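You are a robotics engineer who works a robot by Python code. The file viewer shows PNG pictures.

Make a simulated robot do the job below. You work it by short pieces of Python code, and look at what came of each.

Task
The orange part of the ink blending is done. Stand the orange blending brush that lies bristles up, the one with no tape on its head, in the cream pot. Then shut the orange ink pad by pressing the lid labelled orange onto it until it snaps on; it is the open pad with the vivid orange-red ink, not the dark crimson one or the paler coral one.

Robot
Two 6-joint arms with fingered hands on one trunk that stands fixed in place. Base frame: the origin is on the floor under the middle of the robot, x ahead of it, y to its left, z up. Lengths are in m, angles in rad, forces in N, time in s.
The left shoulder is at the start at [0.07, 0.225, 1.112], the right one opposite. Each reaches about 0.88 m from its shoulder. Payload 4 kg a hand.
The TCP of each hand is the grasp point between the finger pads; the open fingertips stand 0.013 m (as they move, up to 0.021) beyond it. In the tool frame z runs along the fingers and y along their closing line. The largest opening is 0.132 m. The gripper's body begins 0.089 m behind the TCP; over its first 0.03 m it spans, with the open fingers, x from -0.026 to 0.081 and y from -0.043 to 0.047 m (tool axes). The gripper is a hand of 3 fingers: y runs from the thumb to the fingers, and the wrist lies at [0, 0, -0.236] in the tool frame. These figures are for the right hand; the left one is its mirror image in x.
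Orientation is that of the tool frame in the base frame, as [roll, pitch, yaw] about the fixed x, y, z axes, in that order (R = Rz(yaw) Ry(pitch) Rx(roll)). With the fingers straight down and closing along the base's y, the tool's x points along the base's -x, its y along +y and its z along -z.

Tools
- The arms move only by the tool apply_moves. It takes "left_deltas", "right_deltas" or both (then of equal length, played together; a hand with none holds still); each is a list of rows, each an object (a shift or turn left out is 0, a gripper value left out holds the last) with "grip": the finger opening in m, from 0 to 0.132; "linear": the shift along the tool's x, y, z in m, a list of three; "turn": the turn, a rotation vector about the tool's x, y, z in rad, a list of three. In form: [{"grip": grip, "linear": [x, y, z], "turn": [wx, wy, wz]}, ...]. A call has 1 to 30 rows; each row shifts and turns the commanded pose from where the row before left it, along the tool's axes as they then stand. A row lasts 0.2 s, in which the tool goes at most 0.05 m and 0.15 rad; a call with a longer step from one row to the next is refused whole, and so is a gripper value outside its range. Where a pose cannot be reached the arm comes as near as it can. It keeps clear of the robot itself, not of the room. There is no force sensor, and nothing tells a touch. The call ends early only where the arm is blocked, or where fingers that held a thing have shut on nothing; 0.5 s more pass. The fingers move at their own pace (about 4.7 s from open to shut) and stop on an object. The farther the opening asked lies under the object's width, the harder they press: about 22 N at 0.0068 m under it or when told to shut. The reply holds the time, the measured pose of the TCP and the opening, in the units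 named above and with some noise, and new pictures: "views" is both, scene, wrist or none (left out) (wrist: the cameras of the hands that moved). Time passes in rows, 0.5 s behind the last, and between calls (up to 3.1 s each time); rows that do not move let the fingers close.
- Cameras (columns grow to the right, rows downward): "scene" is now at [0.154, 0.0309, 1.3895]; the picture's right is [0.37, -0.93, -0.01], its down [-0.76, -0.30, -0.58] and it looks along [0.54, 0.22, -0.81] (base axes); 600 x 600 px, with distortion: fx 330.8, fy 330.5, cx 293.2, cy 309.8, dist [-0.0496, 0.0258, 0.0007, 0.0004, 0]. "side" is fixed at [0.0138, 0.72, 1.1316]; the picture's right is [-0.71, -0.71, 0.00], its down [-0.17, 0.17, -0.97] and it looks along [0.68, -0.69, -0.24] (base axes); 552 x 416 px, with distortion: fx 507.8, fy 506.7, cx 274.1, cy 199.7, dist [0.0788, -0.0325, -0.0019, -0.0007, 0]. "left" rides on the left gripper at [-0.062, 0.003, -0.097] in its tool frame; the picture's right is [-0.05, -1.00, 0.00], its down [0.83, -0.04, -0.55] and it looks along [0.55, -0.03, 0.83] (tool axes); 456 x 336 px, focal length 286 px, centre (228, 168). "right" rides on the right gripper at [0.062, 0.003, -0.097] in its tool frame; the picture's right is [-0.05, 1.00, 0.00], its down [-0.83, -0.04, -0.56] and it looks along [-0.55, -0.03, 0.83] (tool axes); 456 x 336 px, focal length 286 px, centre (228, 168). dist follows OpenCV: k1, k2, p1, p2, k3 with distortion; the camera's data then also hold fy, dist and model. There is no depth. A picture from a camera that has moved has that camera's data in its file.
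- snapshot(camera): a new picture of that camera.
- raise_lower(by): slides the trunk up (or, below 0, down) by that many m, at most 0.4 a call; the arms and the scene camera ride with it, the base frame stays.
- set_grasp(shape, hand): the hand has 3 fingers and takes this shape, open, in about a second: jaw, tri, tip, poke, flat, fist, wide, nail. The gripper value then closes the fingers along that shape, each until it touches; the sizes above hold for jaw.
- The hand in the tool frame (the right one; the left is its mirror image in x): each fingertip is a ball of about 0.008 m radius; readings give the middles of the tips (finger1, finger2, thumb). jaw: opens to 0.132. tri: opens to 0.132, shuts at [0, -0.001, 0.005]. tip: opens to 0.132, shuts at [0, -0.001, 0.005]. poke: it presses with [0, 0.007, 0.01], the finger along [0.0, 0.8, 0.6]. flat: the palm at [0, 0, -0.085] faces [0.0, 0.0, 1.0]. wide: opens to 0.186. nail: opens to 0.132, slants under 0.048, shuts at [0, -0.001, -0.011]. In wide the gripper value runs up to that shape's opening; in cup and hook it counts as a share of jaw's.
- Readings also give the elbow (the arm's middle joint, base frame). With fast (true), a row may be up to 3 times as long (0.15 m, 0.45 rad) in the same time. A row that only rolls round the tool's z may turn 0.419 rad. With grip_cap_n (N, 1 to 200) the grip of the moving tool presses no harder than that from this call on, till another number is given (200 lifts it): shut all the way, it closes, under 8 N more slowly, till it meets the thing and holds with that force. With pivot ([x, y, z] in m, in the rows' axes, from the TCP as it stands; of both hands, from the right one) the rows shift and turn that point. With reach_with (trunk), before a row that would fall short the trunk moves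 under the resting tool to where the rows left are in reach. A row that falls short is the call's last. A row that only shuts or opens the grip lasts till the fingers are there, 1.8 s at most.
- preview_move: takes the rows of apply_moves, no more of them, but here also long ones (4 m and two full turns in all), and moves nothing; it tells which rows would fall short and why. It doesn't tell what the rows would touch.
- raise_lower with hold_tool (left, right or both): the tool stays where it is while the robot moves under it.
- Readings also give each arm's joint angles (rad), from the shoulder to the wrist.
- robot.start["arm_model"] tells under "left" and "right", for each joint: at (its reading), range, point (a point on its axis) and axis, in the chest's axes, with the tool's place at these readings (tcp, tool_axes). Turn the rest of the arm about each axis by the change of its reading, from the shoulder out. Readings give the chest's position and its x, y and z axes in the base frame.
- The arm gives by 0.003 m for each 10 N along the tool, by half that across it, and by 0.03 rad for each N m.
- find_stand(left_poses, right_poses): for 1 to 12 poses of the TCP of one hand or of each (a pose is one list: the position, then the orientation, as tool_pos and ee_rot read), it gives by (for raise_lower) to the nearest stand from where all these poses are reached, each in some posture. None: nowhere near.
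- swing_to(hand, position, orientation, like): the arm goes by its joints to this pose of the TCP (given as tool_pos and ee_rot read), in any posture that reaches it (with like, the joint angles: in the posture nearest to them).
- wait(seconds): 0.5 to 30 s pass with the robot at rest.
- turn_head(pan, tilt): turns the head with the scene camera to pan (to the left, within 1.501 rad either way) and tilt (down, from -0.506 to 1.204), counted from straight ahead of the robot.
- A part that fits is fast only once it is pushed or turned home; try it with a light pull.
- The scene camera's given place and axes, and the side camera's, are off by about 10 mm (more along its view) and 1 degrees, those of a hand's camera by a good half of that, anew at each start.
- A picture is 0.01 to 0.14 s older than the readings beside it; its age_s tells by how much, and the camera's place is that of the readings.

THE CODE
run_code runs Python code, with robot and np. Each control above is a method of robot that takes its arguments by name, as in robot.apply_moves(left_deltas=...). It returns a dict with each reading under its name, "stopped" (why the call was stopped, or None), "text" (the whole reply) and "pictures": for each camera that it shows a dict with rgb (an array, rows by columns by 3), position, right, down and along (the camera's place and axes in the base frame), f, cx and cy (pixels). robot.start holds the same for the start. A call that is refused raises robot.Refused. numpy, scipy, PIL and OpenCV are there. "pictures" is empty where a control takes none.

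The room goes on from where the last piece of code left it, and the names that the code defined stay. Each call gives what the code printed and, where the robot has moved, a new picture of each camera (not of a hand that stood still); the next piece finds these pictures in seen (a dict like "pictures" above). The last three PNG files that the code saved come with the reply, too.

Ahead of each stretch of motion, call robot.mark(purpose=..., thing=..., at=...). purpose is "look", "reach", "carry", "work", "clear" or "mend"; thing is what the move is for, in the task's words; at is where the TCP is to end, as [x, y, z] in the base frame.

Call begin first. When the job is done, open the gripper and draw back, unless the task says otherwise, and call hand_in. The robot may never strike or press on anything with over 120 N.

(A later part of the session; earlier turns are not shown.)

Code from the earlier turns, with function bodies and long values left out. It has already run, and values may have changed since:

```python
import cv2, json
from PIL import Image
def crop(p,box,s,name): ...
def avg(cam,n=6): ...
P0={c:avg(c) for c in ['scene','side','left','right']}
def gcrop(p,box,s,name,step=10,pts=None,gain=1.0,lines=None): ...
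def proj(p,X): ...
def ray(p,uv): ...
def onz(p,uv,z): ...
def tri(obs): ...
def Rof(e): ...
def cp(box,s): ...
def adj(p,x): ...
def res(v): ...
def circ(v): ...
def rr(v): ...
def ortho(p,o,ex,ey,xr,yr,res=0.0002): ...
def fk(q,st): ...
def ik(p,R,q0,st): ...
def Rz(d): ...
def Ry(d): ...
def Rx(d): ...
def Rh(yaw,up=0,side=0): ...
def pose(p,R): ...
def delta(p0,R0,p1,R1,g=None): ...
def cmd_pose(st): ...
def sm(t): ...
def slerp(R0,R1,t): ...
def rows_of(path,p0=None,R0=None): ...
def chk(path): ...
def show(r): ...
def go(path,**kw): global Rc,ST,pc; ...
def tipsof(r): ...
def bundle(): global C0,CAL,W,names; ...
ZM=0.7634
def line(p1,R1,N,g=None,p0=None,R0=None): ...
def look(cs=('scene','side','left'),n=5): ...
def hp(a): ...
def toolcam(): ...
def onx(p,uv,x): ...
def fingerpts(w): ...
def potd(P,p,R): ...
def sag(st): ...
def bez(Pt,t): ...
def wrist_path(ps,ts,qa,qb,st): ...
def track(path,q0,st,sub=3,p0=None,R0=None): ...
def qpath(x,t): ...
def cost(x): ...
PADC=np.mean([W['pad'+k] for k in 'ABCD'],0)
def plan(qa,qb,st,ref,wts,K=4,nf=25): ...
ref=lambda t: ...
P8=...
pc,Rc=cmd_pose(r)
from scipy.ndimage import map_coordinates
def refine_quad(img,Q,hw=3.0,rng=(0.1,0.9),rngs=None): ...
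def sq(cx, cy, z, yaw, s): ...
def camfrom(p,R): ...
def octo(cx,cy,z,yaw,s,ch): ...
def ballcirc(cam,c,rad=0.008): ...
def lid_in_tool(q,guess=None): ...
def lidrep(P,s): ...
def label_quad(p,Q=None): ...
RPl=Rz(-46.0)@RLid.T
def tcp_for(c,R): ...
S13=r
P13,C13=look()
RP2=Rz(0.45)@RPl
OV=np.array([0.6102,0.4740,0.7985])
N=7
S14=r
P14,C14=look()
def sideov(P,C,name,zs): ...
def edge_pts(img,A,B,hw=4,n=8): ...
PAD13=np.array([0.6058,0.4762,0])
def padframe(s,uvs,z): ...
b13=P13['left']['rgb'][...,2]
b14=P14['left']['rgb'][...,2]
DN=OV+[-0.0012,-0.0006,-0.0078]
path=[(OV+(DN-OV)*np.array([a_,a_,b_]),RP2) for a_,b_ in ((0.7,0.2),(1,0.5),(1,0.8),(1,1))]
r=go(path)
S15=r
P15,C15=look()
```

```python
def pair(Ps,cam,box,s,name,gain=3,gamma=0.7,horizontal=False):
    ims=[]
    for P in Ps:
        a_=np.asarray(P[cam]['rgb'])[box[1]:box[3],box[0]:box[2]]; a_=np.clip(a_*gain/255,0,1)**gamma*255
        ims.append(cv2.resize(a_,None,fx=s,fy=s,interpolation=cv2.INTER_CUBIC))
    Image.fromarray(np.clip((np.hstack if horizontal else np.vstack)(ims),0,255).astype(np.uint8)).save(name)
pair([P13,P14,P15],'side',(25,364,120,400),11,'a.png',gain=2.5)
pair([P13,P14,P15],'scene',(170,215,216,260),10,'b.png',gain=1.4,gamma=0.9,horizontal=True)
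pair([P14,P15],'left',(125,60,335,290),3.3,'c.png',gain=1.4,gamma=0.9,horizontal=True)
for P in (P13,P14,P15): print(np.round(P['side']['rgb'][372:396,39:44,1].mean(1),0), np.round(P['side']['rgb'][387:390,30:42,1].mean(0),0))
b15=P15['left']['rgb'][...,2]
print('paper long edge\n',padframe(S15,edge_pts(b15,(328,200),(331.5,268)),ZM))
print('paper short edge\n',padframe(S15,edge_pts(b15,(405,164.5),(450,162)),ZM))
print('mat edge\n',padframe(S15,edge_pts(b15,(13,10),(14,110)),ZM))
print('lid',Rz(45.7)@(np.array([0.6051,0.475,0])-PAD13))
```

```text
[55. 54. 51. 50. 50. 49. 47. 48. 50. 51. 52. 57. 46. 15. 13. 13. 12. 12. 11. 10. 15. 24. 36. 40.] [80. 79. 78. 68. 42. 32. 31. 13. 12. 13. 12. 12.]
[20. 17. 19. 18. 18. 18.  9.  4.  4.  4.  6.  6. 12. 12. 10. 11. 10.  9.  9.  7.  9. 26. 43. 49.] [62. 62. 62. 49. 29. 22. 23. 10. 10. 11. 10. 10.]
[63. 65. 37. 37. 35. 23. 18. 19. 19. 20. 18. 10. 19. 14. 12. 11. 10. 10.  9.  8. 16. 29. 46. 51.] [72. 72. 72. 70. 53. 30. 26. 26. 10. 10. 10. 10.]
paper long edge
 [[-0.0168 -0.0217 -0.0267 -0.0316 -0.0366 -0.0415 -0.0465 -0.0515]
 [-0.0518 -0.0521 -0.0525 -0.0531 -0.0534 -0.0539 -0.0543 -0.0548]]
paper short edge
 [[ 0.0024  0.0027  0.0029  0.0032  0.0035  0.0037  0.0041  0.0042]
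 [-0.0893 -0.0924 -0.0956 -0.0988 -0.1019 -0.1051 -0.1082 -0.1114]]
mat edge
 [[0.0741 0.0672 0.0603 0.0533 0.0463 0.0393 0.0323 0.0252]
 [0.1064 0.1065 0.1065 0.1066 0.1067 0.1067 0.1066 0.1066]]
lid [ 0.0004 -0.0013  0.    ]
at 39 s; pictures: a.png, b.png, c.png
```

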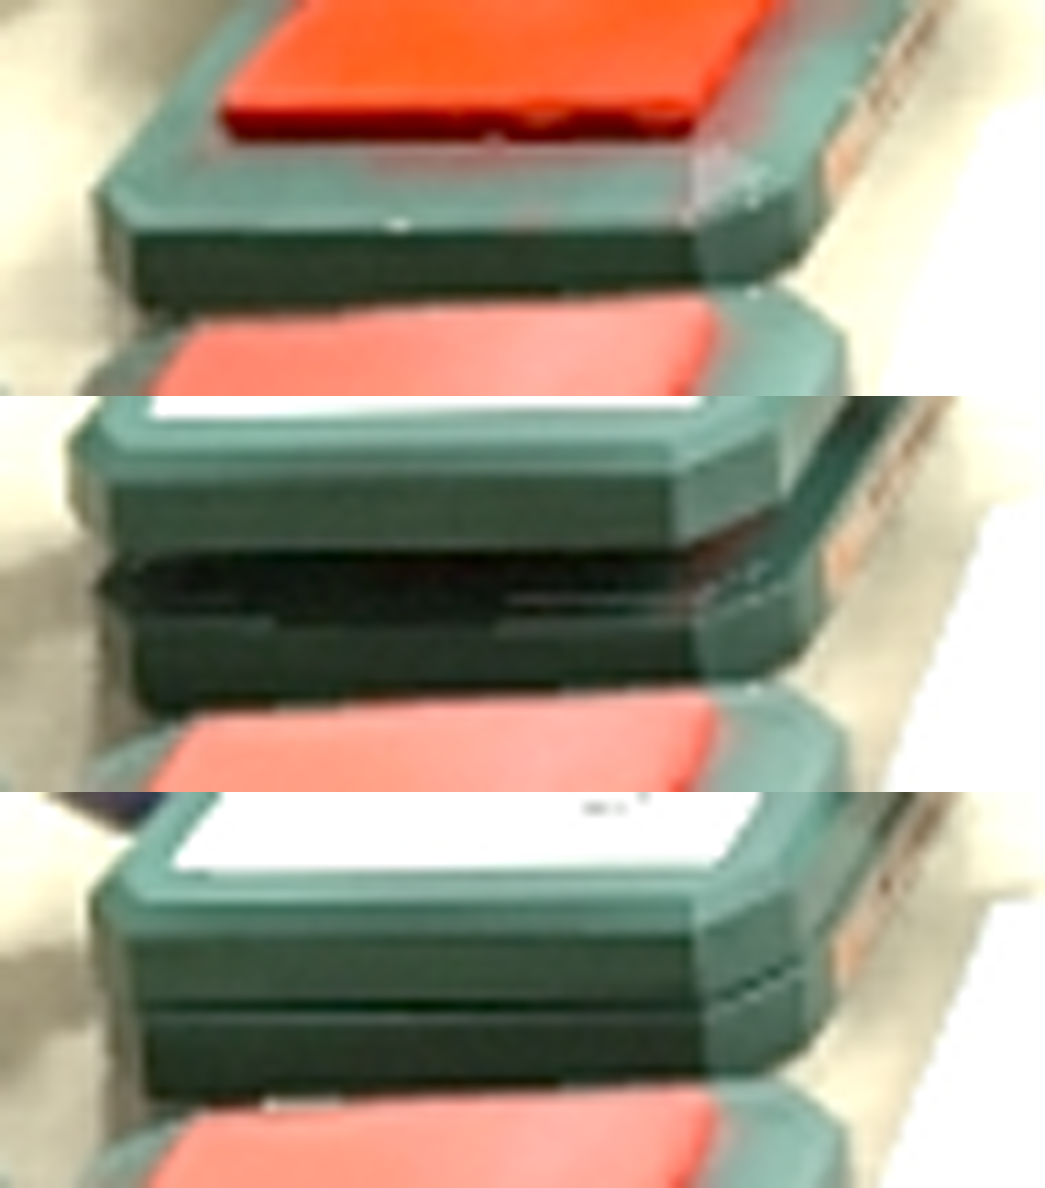

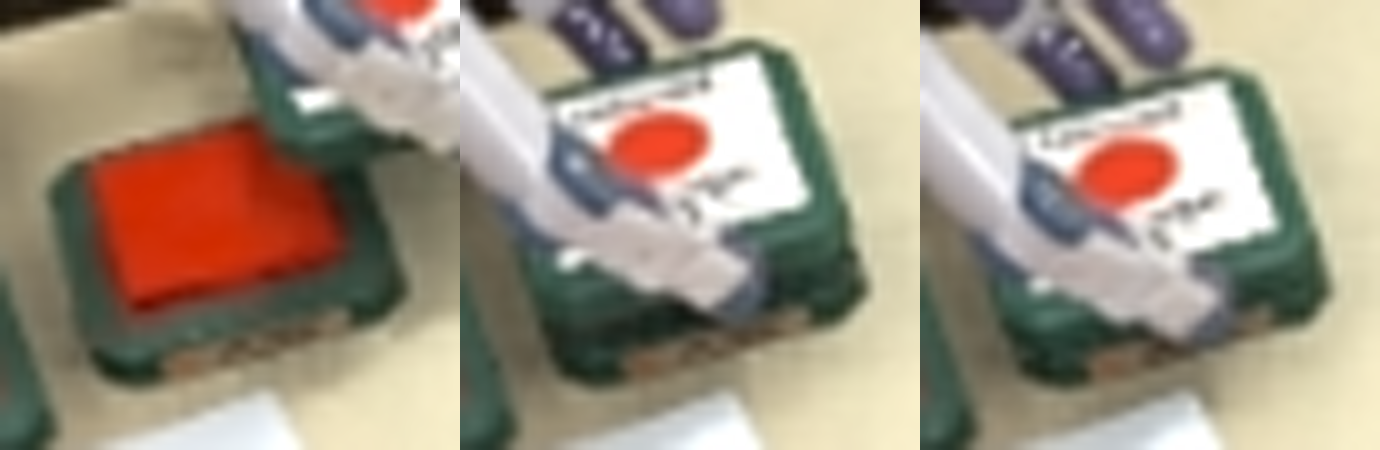

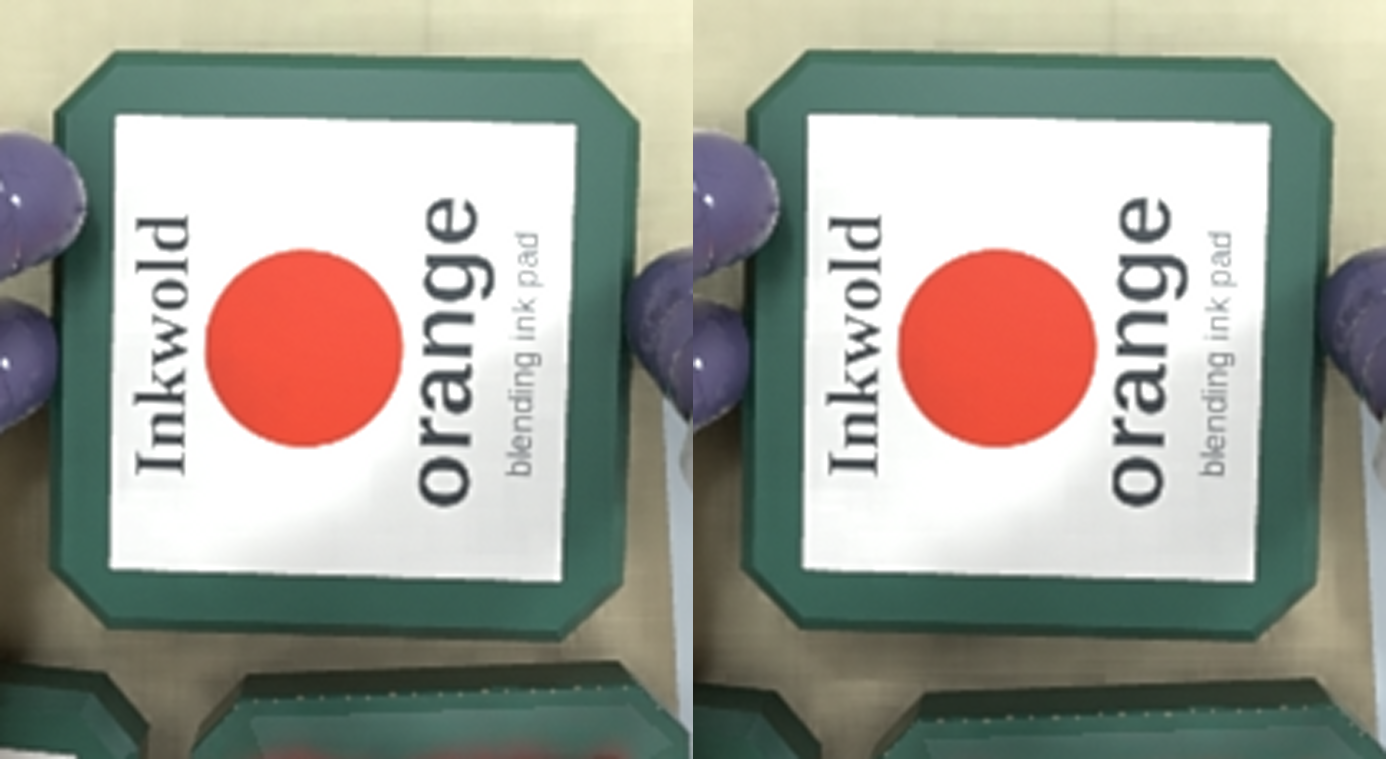

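```python
RV=Rh(-45.9)
CEN=np.array([0.6054,0.4741])
UP=np.r_[CEN-0.002*RV[:2,1],0.809]
N=10; path=[(DN,RP2,0.086)]
for i in range(1,N+1):
    t=i/N; p=DN.copy(); p[:2]+=(UP-DN)[:2]*sm((t-0.15)/0.85); p[2]+=(UP-DN)[2]*sm(t/0.35)
    path.append((p,slerp(RP2,RV,sm((t-0.05)/0.95)),0.086 if i<4 else 0.036))
chk(path)
robot.mark(purpose='reach',thing='top of the lid labelled orange',at=[float(UP[0]),float(UP[1]),0.80])
r=go(path); S16=r
P16,C16=look()
pair([P15,P16],'side',(25,338,120,400),9,'a.png',gain=2.5)
gcrop(P16['left'],(60,0,400,280),3.3,'b.png',step=20,gain=2.2)
for P in (P15,P16): print(np.round(P['side']['rgb'][366:396,45:85,1].mean(1),0))
```

```text
n 11 max step 0.007469559828022302 0.08680677374062538
every row is in reach
left fingertips at the last pose, as now bent (base frame): [[0.64, 0.49, 0.805], [0.627, 0.511, 0.805], [0.571, 0.441, 0.805]]
stopped None t 43.0
left_tool_pos [0.6043, 0.4734, 0.8099]
left_ee_rot [-3.137, -0.004, 2.337]
left_gripper_width 0.036
left_fingertips [[-0.0125, 0.026, 0.0047], [0.0118, 0.0258, 0.005], [-0.0003, -0.0267, 0.0042]]
left_joint angles [2.262, 0.538, 0.0, 1.133, -0.374, -1.075, 0.517]
left_elbow [0.3022, 0.3901, 1.1788]
chest position [0.0193, -0.0003, 1.0264]
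chest axes [[0.9998, 0.0, -0.0193], [0.0, 1.0, 0.0], [0.0193, 0.0, 0.9998]]
aim [0.604  0.4727 0.809 ] err [0.0003 0.0007 0.0009] [-0.0003  0.0061 -0.0035]
[170. 166. 164. 170. 113.  63.  63.  57.  33.  34.  31.  19.  19.  19.  18.  17.  16.   6.  18.  12.  11.  10.  10.   9.   9.  25.  50.  56.  59.
  58.]
[115. 116. 120. 130.  66.  48.  52.  45.  33.  33.  24.  15.  16.  16.  16.  16.  15.   6.  20.  12.  10.  10.  10.   9.   9.  20.  41.  49.  50.
  49.]
at 43 s; pictures: scene, left, side, a.png, b.png
```

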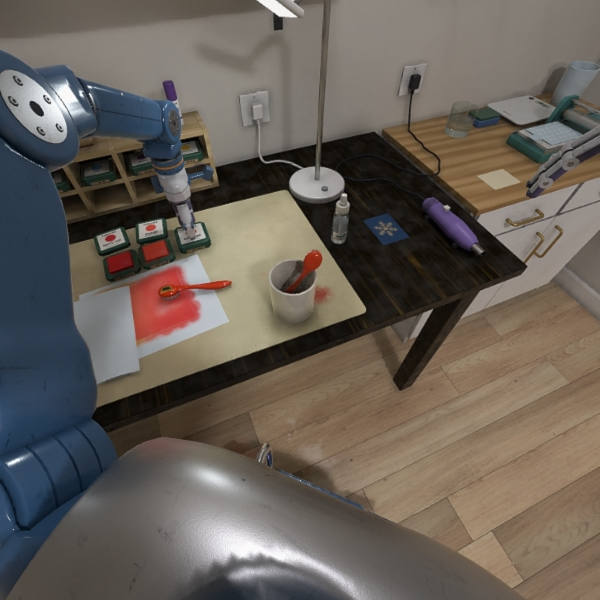

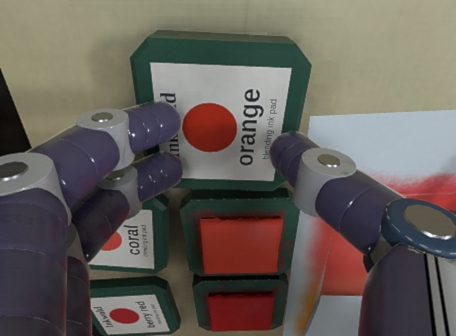

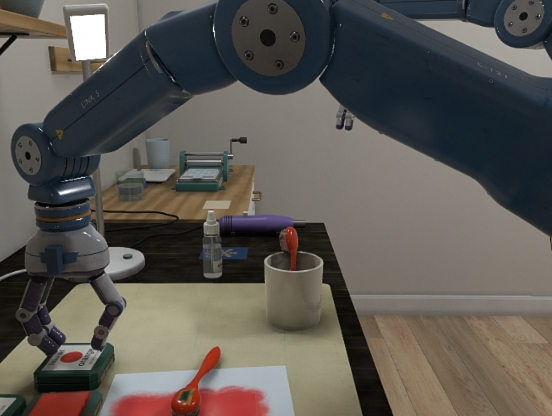

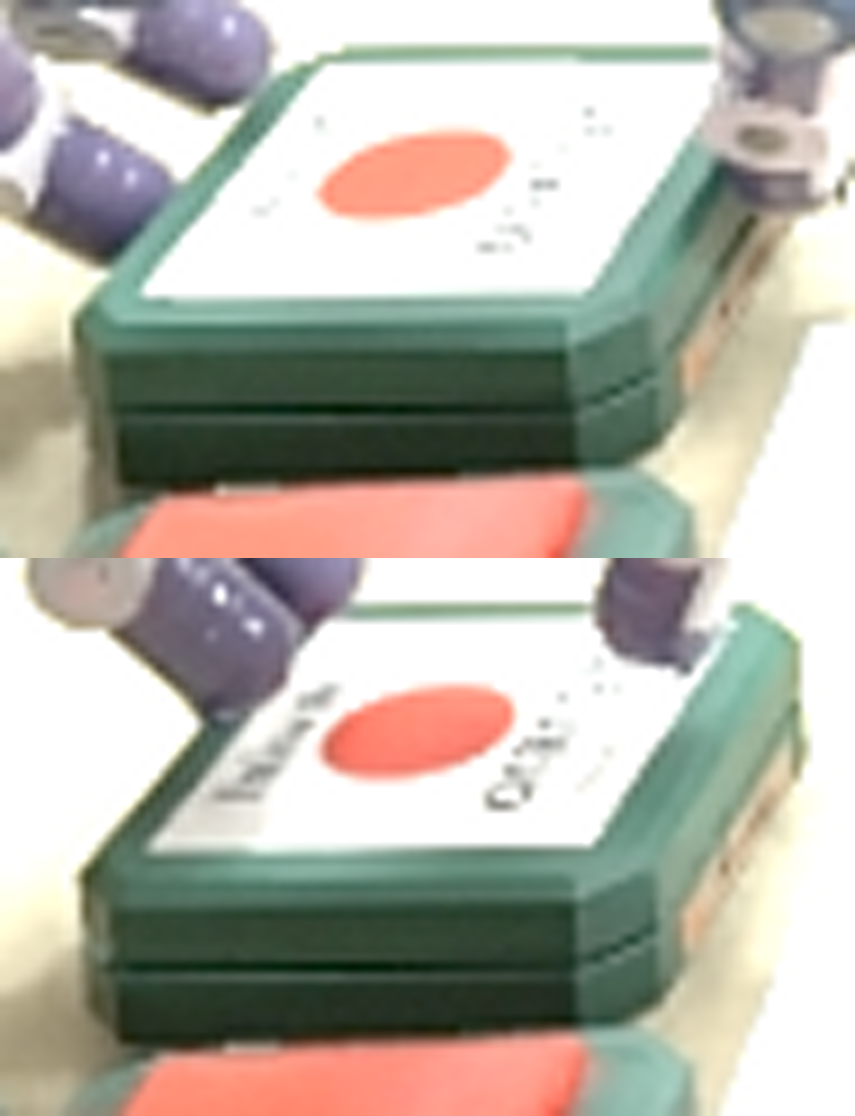

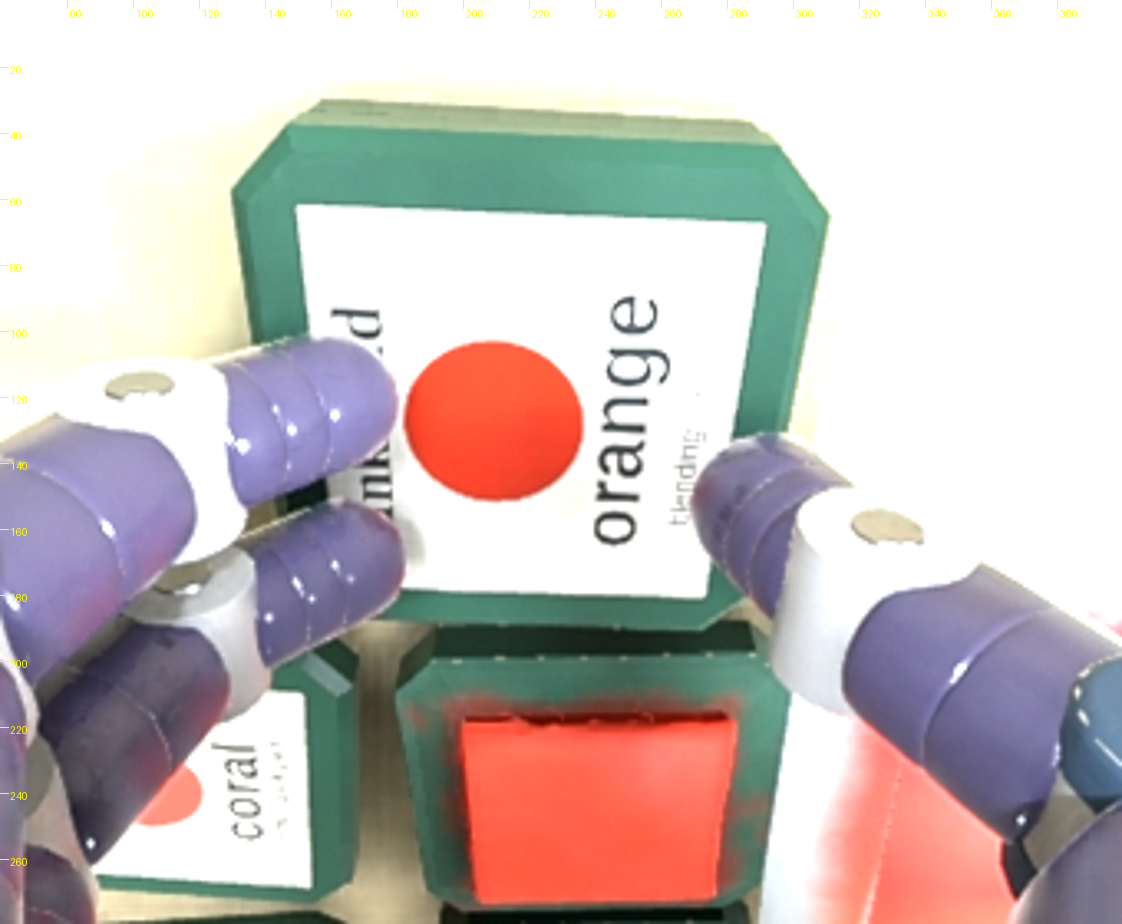

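```python
PXY=UP[:2]+0.0008*RV[:2,1]
robot.mark(purpose='work',thing='press the lid labelled orange onto the orange ink pad',at=[float(PXY[0]),float(PXY[1]),0.787])
r=go([(np.r_[PXY,z],RV) for z in (0.805,0.801,0.798,0.795,0.792,0.7895,0.787,0.787)]); S17=r
P17,C17=look()
pair([P16,P17],'side',(25,330,120,400),9,'a.png',gain=2.5)
gcrop(P17['left'],(60,0,400,280),3.3,'b.png',step=20,gain=2.0)
for P in (P16,P17): print(np.round(P['side']['rgb'][366:396,45:85,1].mean(1),0))
```

```text
stopped None t 44.6
left_tool_pos [0.6045, 0.4728, 0.7989]
left_ee_rot [3.138, -0.001, 2.338]
left_gripper_width 0.0374
left_fingertips [[-0.0125, 0.026, 0.0047], [0.0118, 0.0258, 0.005], [-0.0003, -0.0267, 0.0042]]
left_joint angles [2.234, 0.538, 0.0, 1.129, -0.365, -1.044, 0.513]
left_elbow [0.308, 0.3908, 1.1732]
chest position [0.0167, -0.0005, 1.0273]
chest axes [[0.9999, 0.0, -0.0165], [0.0, 1.0, 0.0015], [0.0165, -0.0015, 0.9999]]
aim [0.6045 0.4733 0.787 ] err [-0.     -0.0005  0.0119] [ 0.0032 -0.0019 -0.0025]
[115. 116. 120. 130.  66.  48.  52.  45.  33.  33.  24.  15.  16.  16.  16.  16.  15.   6.  20.  12.  10.  10.  10.   9.   9.  20.  41.  49.  50.
  49.]
[ 93. 102. 108. 116. 129.  75.  47.  51.  46.  37.  38.  30.  15.  15.  15.  15.  14.  15.  21.  14.  13.  12.  12.  11.  12.  22.  38.  46.  46.
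  45.]
at 45 s; pictures: scene, left, side, a.png, b.png
```

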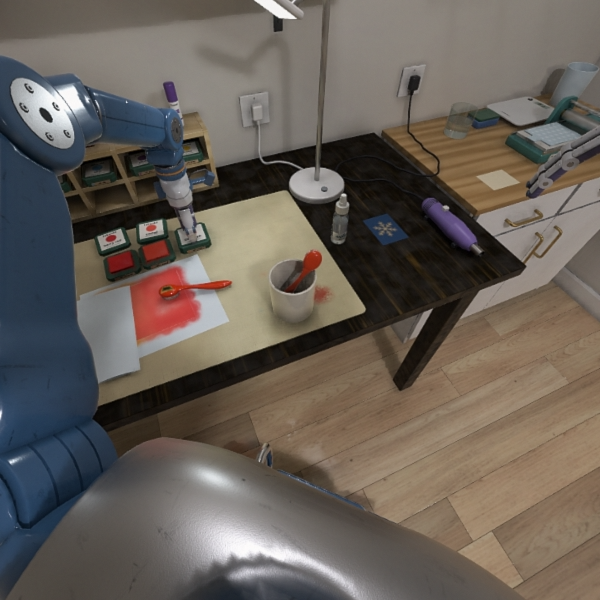

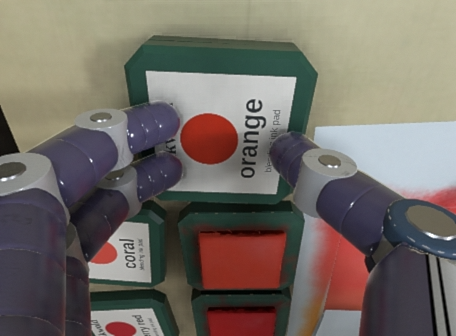

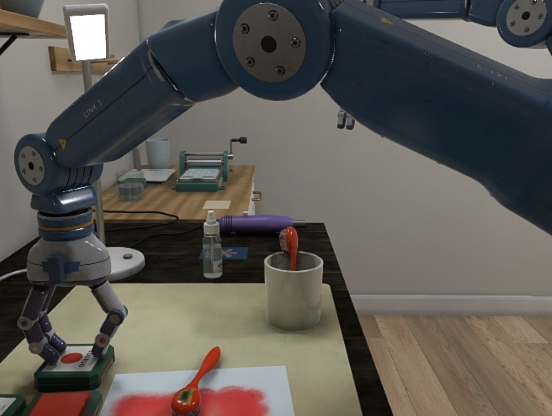

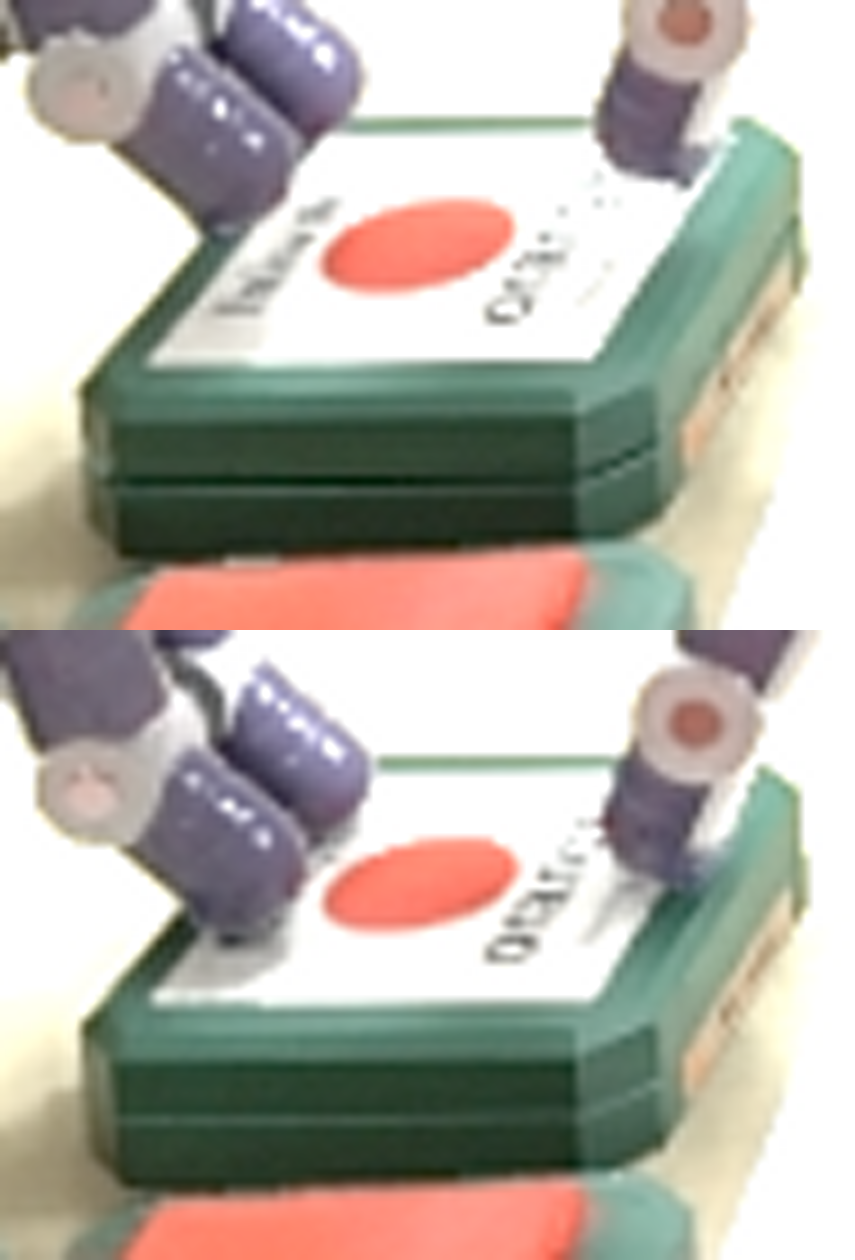

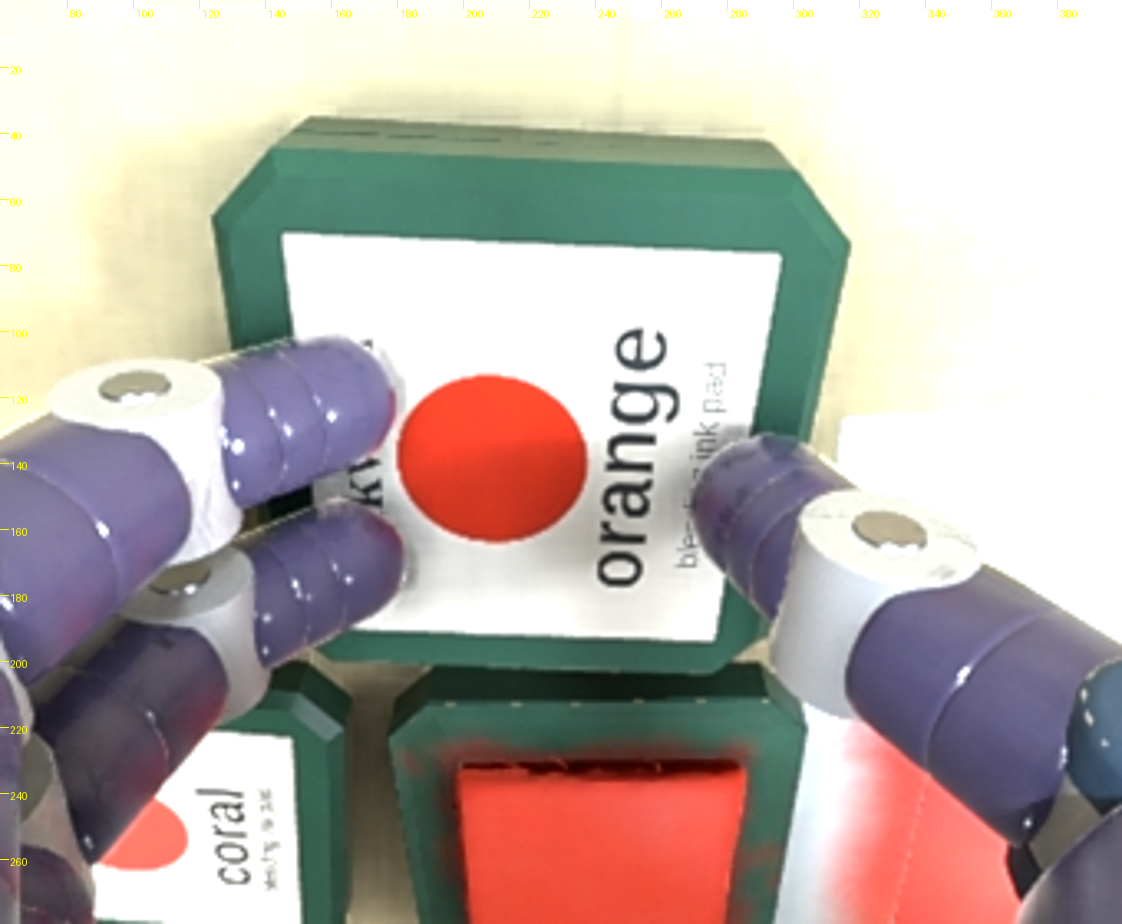

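```python
CXY=CEN+[-0.0003,-0.0006]
robot.mark(purpose='reach',thing='lid labelled orange, for a light pull',at=[float(CXY[0]),float(CXY[1]),0.7855])
path=[(np.r_[PXY,z],RV) for z in (0.793,0.799,0.804)]+[(np.r_[CXY,0.806],RV,0.088),(np.r_[CXY,0.806],RV,0.089)]
r=go(path); S18=r
P18,C18=look()
pair([P16,P18],'side',(15,325,130,400),8,'a.png',gain=2.5)
for P in (P16,P17,P18): print(np.round(P['side']['rgb'][366:396,45:85,1].mean(1),0))
k16=cp((60,0),3.3)
QL=np.array([(157.5,180),(148,63.5),(293,68.5),(273.5,183.5)])
tL,RLid,QL=lidrep(P18,S18)
```

```text
stopped None t 47.1
left_tool_pos [0.6035, 0.4727, 0.8064]
left_ee_rot [-3.139, -0.003, 2.339]
left_gripper_width 0.0854
left_fingertips [[-0.011, 0.0521, 0.0053], [0.0124, 0.0516, 0.0052], [0.0001, -0.0529, 0.0034]]
left_joint angles [2.253, 0.536, 0.0, 1.129, -0.368, -1.068, 0.515]
left_elbow [0.3033, 0.3922, 1.1799]
chest position [0.0196, 0.0005, 1.0259]
chest axes [[0.9998, 0.0, -0.0192], [0.0, 1.0, 0.0], [0.0192, 0.0, 0.9998]]
aim [0.6051 0.4735 0.806 ] err [-0.0016 -0.0008  0.0004] [ 0.0004  0.0039 -0.0015]
[115. 116. 120. 130.  66.  48.  52.  45.  33.  33.  24.  15.  16.  16.  16.  16.  15.   6.  20.  12.  10.  10.  10.   9.   9.  20.  41.  49.  50.
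  49.]
[ 93. 102. 108. 116. 129.  75.  47.  51.  46.  37.  38.  30.  15.  15.  15.  15.  14.  15.  21.  14.  13.  12.  12.  11.  12.  22.  38.  46.  46.
  45.]
[124. 131. 132. 136. 146.  61.  50.  54.  45.  36.  37.  24.  18.  17.  17.  15.  13.  13.  17.  11.  10.   9.  10.   9.   9.  21.  42.  47.  48.
  47.]
lid in tool [0.0002 0.0017 0.0209] fit 0.08601881440239367 | base [0.6045 0.4741 0.7854] [  0.3034   0.0843 -45.8391]
tips in lid frame [[ 0.0114  0.0505  0.0152]
 [-0.012   0.0501  0.0154]
 [ 0.     -0.0545  0.018 ]]
at 47 s; pictures: scene, left, side, a.png
```

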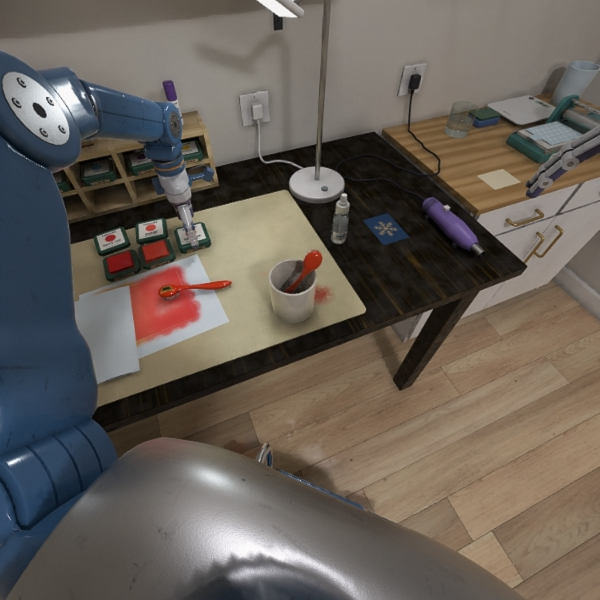

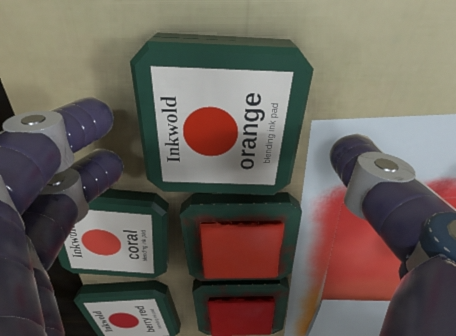

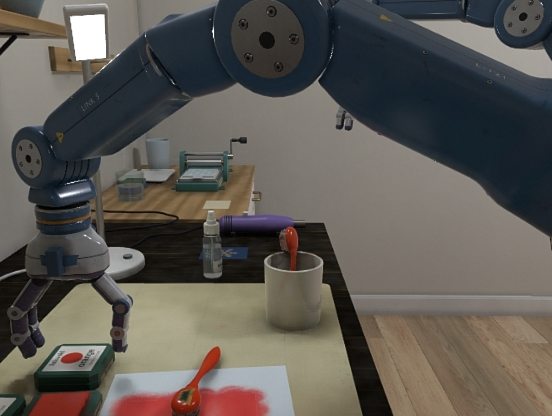

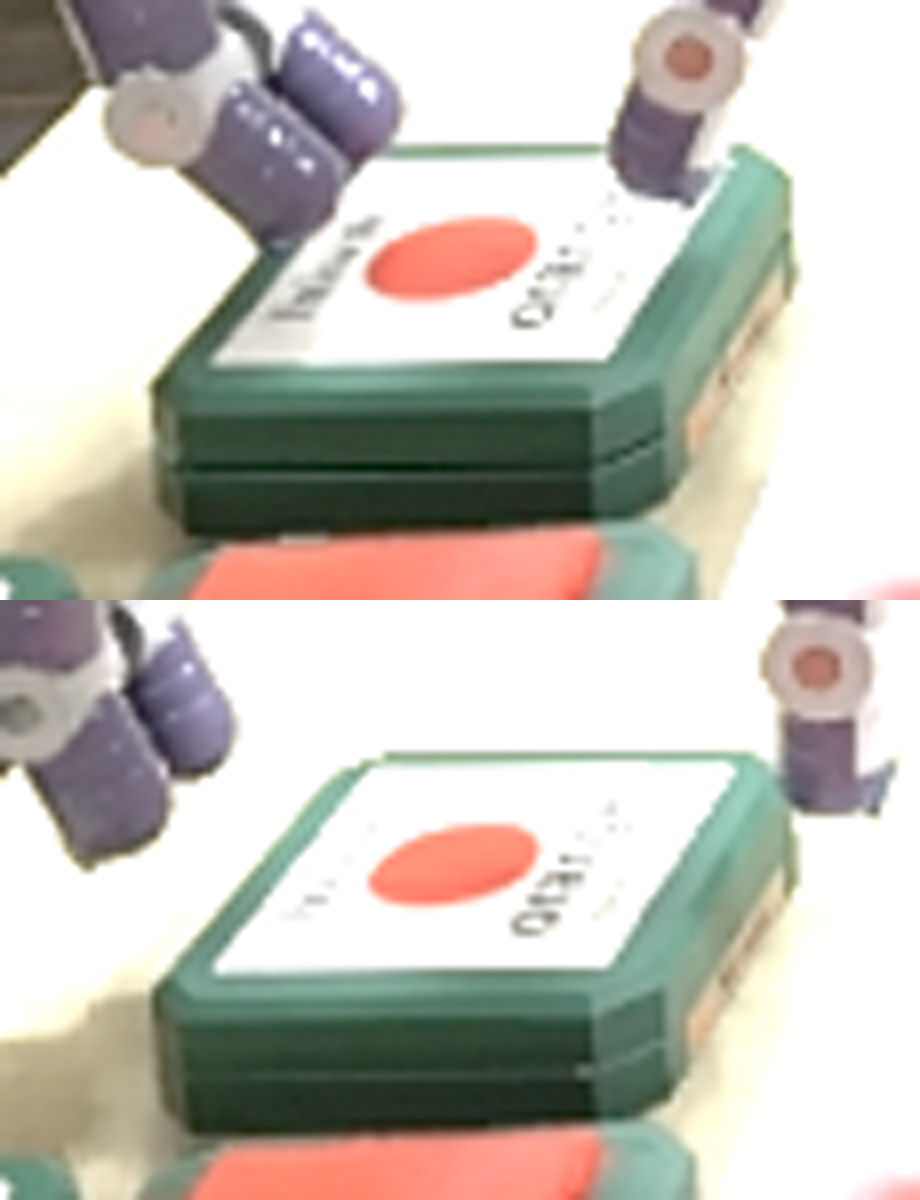

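```python
GP=np.r_[CXY+0.0017*RV[:2,1],0.7858]
path=line(GP,RV,4)+[(GP,RV,0.072),(GP,RV,0.072)]
r=go(path,grip_cap_n=10)
P19,C19=look(('side',))
robot.mark(purpose='work',thing='light pull on the lid labelled orange',at=(GP+[0,0,0.005]).tolist())
r=go([(GP+[0,0,z],RV) for z in (0.0025,0.005)]); S20=r
P20,C20=look()
pair([P19,P20],'side',(15,325,130,400),8,'a.png',gain=2.5)
for P in (P18,P19,P20): print(np.round(P['side']['rgb'][364:396,45:85,1].mean(1),0))
```

```text
stopped None t 49.9
left_tool_pos [0.6058, 0.4755, 0.7863]
left_ee_rot [-3.137, -0.004, 2.338]
left_gripper_width 0.0727
left_fingertips [[-0.011, 0.0428, 0.0061], [0.0114, 0.0439, 0.0044], [0.0003, -0.0466, 0.0043]]
left_joint angles [2.208, 0.538, 0.0, 1.117, -0.354, -1.037, 0.503]
left_elbow [0.3121, 0.3892, 1.1688]
chest position [0.0196, 0.0005, 1.0259]
chest axes [[0.9998, 0.0, -0.0192], [0.0, 1.0, 0.0], [0.0192, 0.0, 0.9998]]
aim [0.6063 0.4747 0.7858] err [-0.0005  0.0008  0.0005] [-0.0003  0.0061 -0.0025]
stopped None t 50.8
left_tool_pos [0.6057, 0.4742, 0.7915]
left_ee_rot [-3.139, -0.004, 2.338]
left_gripper_width 0.0727
left_fingertips [[-0.011, 0.0428, 0.0061], [0.0114, 0.0439, 0.0044], [0.0003, -0.0466, 0.0043]]
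left_joint angles [2.217, 0.536, 0.0, 1.115, -0.356, -1.047, 0.504]
left_elbow [0.3081, 0.3892, 1.1691]
chest position [0.0196, 0.0005, 1.0259]
chest axes [[0.9998, 0.0, -0.0192], [0.0, 1.0, 0.0], [0.0192, 0.0, 0.9998]]
aim [0.6063 0.4747 0.7908] err [-0.0006 -0.0005  0.0007] [ 0.0011  0.0046 -0.0025]
[112. 119. 124. 131. 132. 136. 146.  61.  50.  54.  45.  36.  37.  24.  18.  17.  17.  15.  13.  13.  17.  11.  10.   9.  10.   9.   9.  21.  42.
  47.  48.  47.]
[104. 111. 116. 126. 129. 134. 144.  62.  50.  54.  45.  36.  37.  23.  17.  16.  16.  14.  13.  12.  17.  10.   9.   9.   9.   9.   9.  18.  37.
  43.  46.  45.]
[125. 129. 135. 108.  49.  53.  49.  39.  39.  33.  16.  16.  17.  16.  15.  15.  16.  14.  14.  13.  12.  12.  11.  11.   6.   6.   7.  16.  32.
  44.  47.  45.]
at 51 s; pictures: scene, left, side, a.png
```

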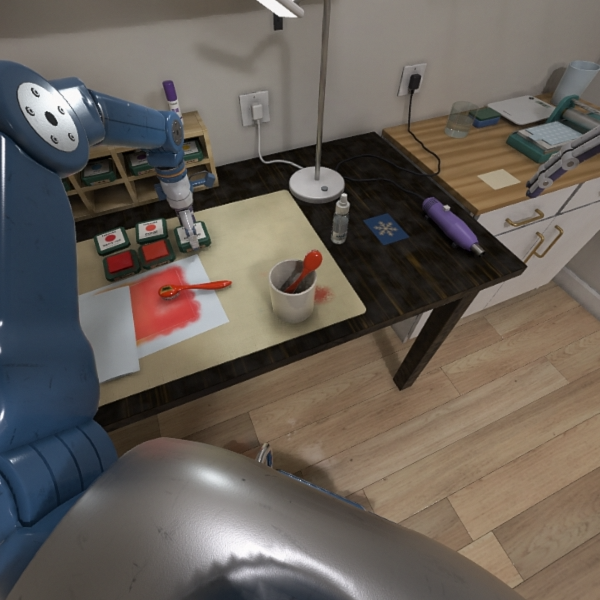

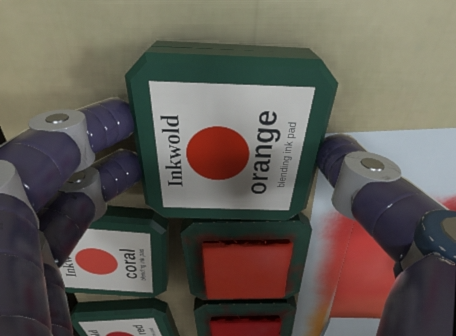

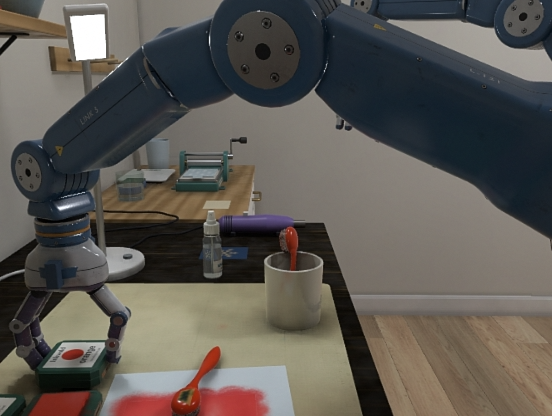

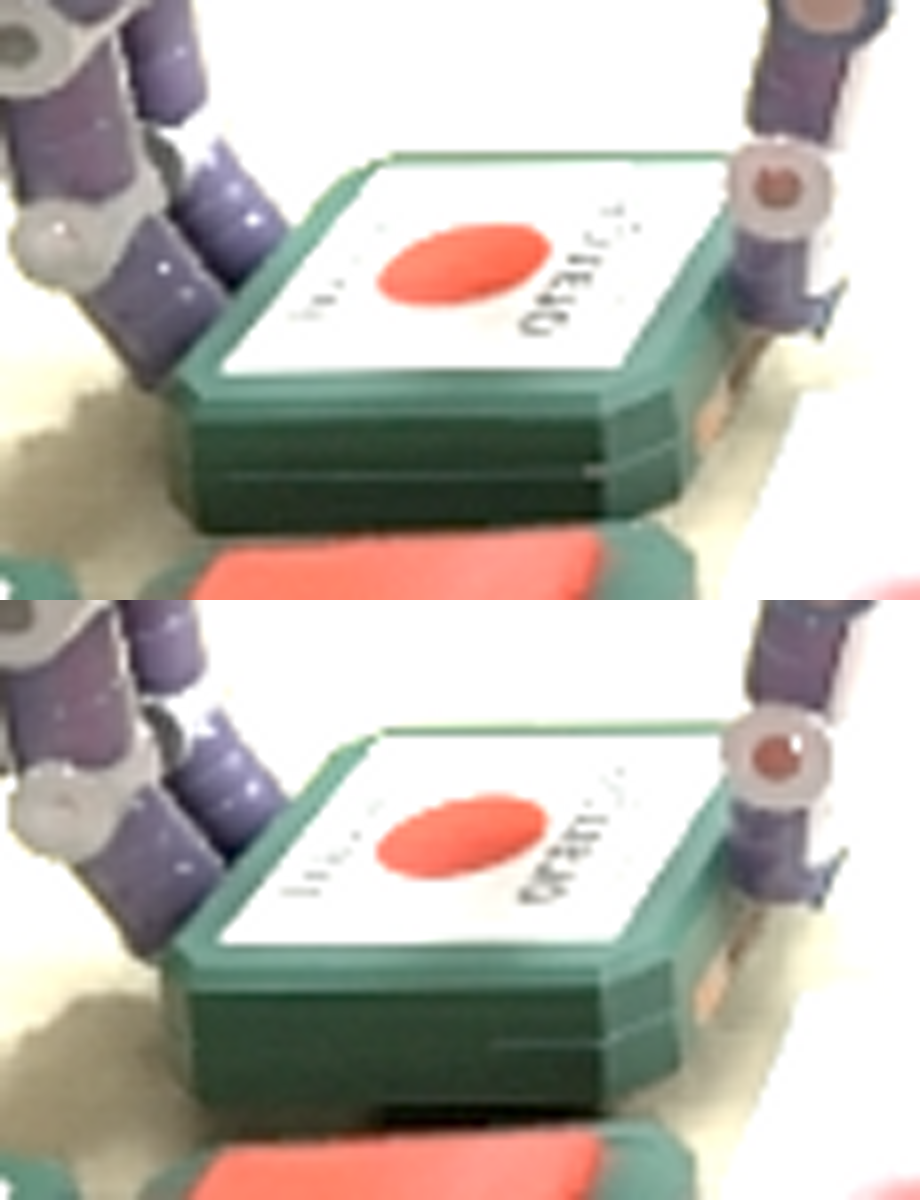

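```python
END=np.array([0.575,0.445,0.92])
robot.mark(purpose='carry',thing='shut orange ink pad, back onto the mat',at=GP.tolist())
r=go([(GP+[0,0,z],RV) for z in (0.002,-0.0002)])
robot.mark(purpose='clear',thing='shut orange ink pad',at=END.tolist())
p0=pc.copy(); N=9
path=[(p0,RV,0.09)]+[(bez([p0,p0+[0,0,0.07],END],sm(i/N)),RV,0.132) for i in range(1,N+1)]
chk(path); r=go(path)
PF,CF=look()
gcrop(PF['scene'],(80,170,380,350),4,'a.png',step=0,gain=1.3)
pair([P0,PF],'side',(0,200,350,416),3,'b.png',gain=1.4,gamma=0.9)
pair([P8,PF],'side',(255,215,335,335),6,'c.png',gain=1.4,gamma=0.9,horizontal=True)
print('brush top',tri([(CF['scene'],(317,251)),(CF['side'],(289,226.5))]))
```

```text
stopped None t 51.6
left_tool_pos [0.6072, 0.4759, 0.786]
left_ee_rot [-3.137, -0.004, 2.338]
left_gripper_width 0.0728
left_fingertips [[-0.011, 0.0428, 0.0061], [0.0114, 0.0439, 0.0044], [0.0003, -0.0466, 0.0043]]
left_joint angles [2.203, 0.534, 0.0, 1.107, -0.347, -1.042, 0.499]
left_elbow [0.3104, 0.3882, 1.1664]
chest position [0.0197, 0.0006, 1.0259]
chest axes [[0.9998, 0.0, -0.0193], [0.0, 1.0, 0.0], [0.0193, 0.0, 0.9998]]
aim [0.6063 0.4747 0.7856] err [0.0009 0.0012 0.0004] [-0.0003  0.0061 -0.0025]
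n 10 max step 0.023429432503745046 0.0
every row is in reach
left fingertips at the last pose, as now bent (base frame): [[0.615, 0.466, 0.914], [0.598, 0.484, 0.915], [0.542, 0.412, 0.916]]
stopped None t 55.0
left_tool_pos [0.5779, 0.4449, 0.9204]
left_ee_rot [-3.137, -0.004, 2.339]
left_gripper_width 0.1318
left_fingertips [[-0.0115, 0.0745, 0.0046], [0.0116, 0.074, 0.006], [0.0001, -0.0755, 0.0038]]
left_joint angles [2.548, 0.515, 0.0, 1.267, -0.443, -1.232, 0.613]
left_elbow [0.2528, 0.3837, 1.2438]
chest position [0.0196, 0.0006, 1.0259]
chest axes [[0.9998, 0.0, -0.0192], [0.0, 1.0, -0.0001], [0.0192, 0.0001, 0.9998]]
aim [0.575 0.445 0.92 ] err [ 0.0029 -0.0001  0.0004] [-0.0003  0.0061 -0.0015]
brush top [0.5522 0.1406 0.8982]
at 55 s; pictures: scene, left, side, a.png, b.png, c.png
```

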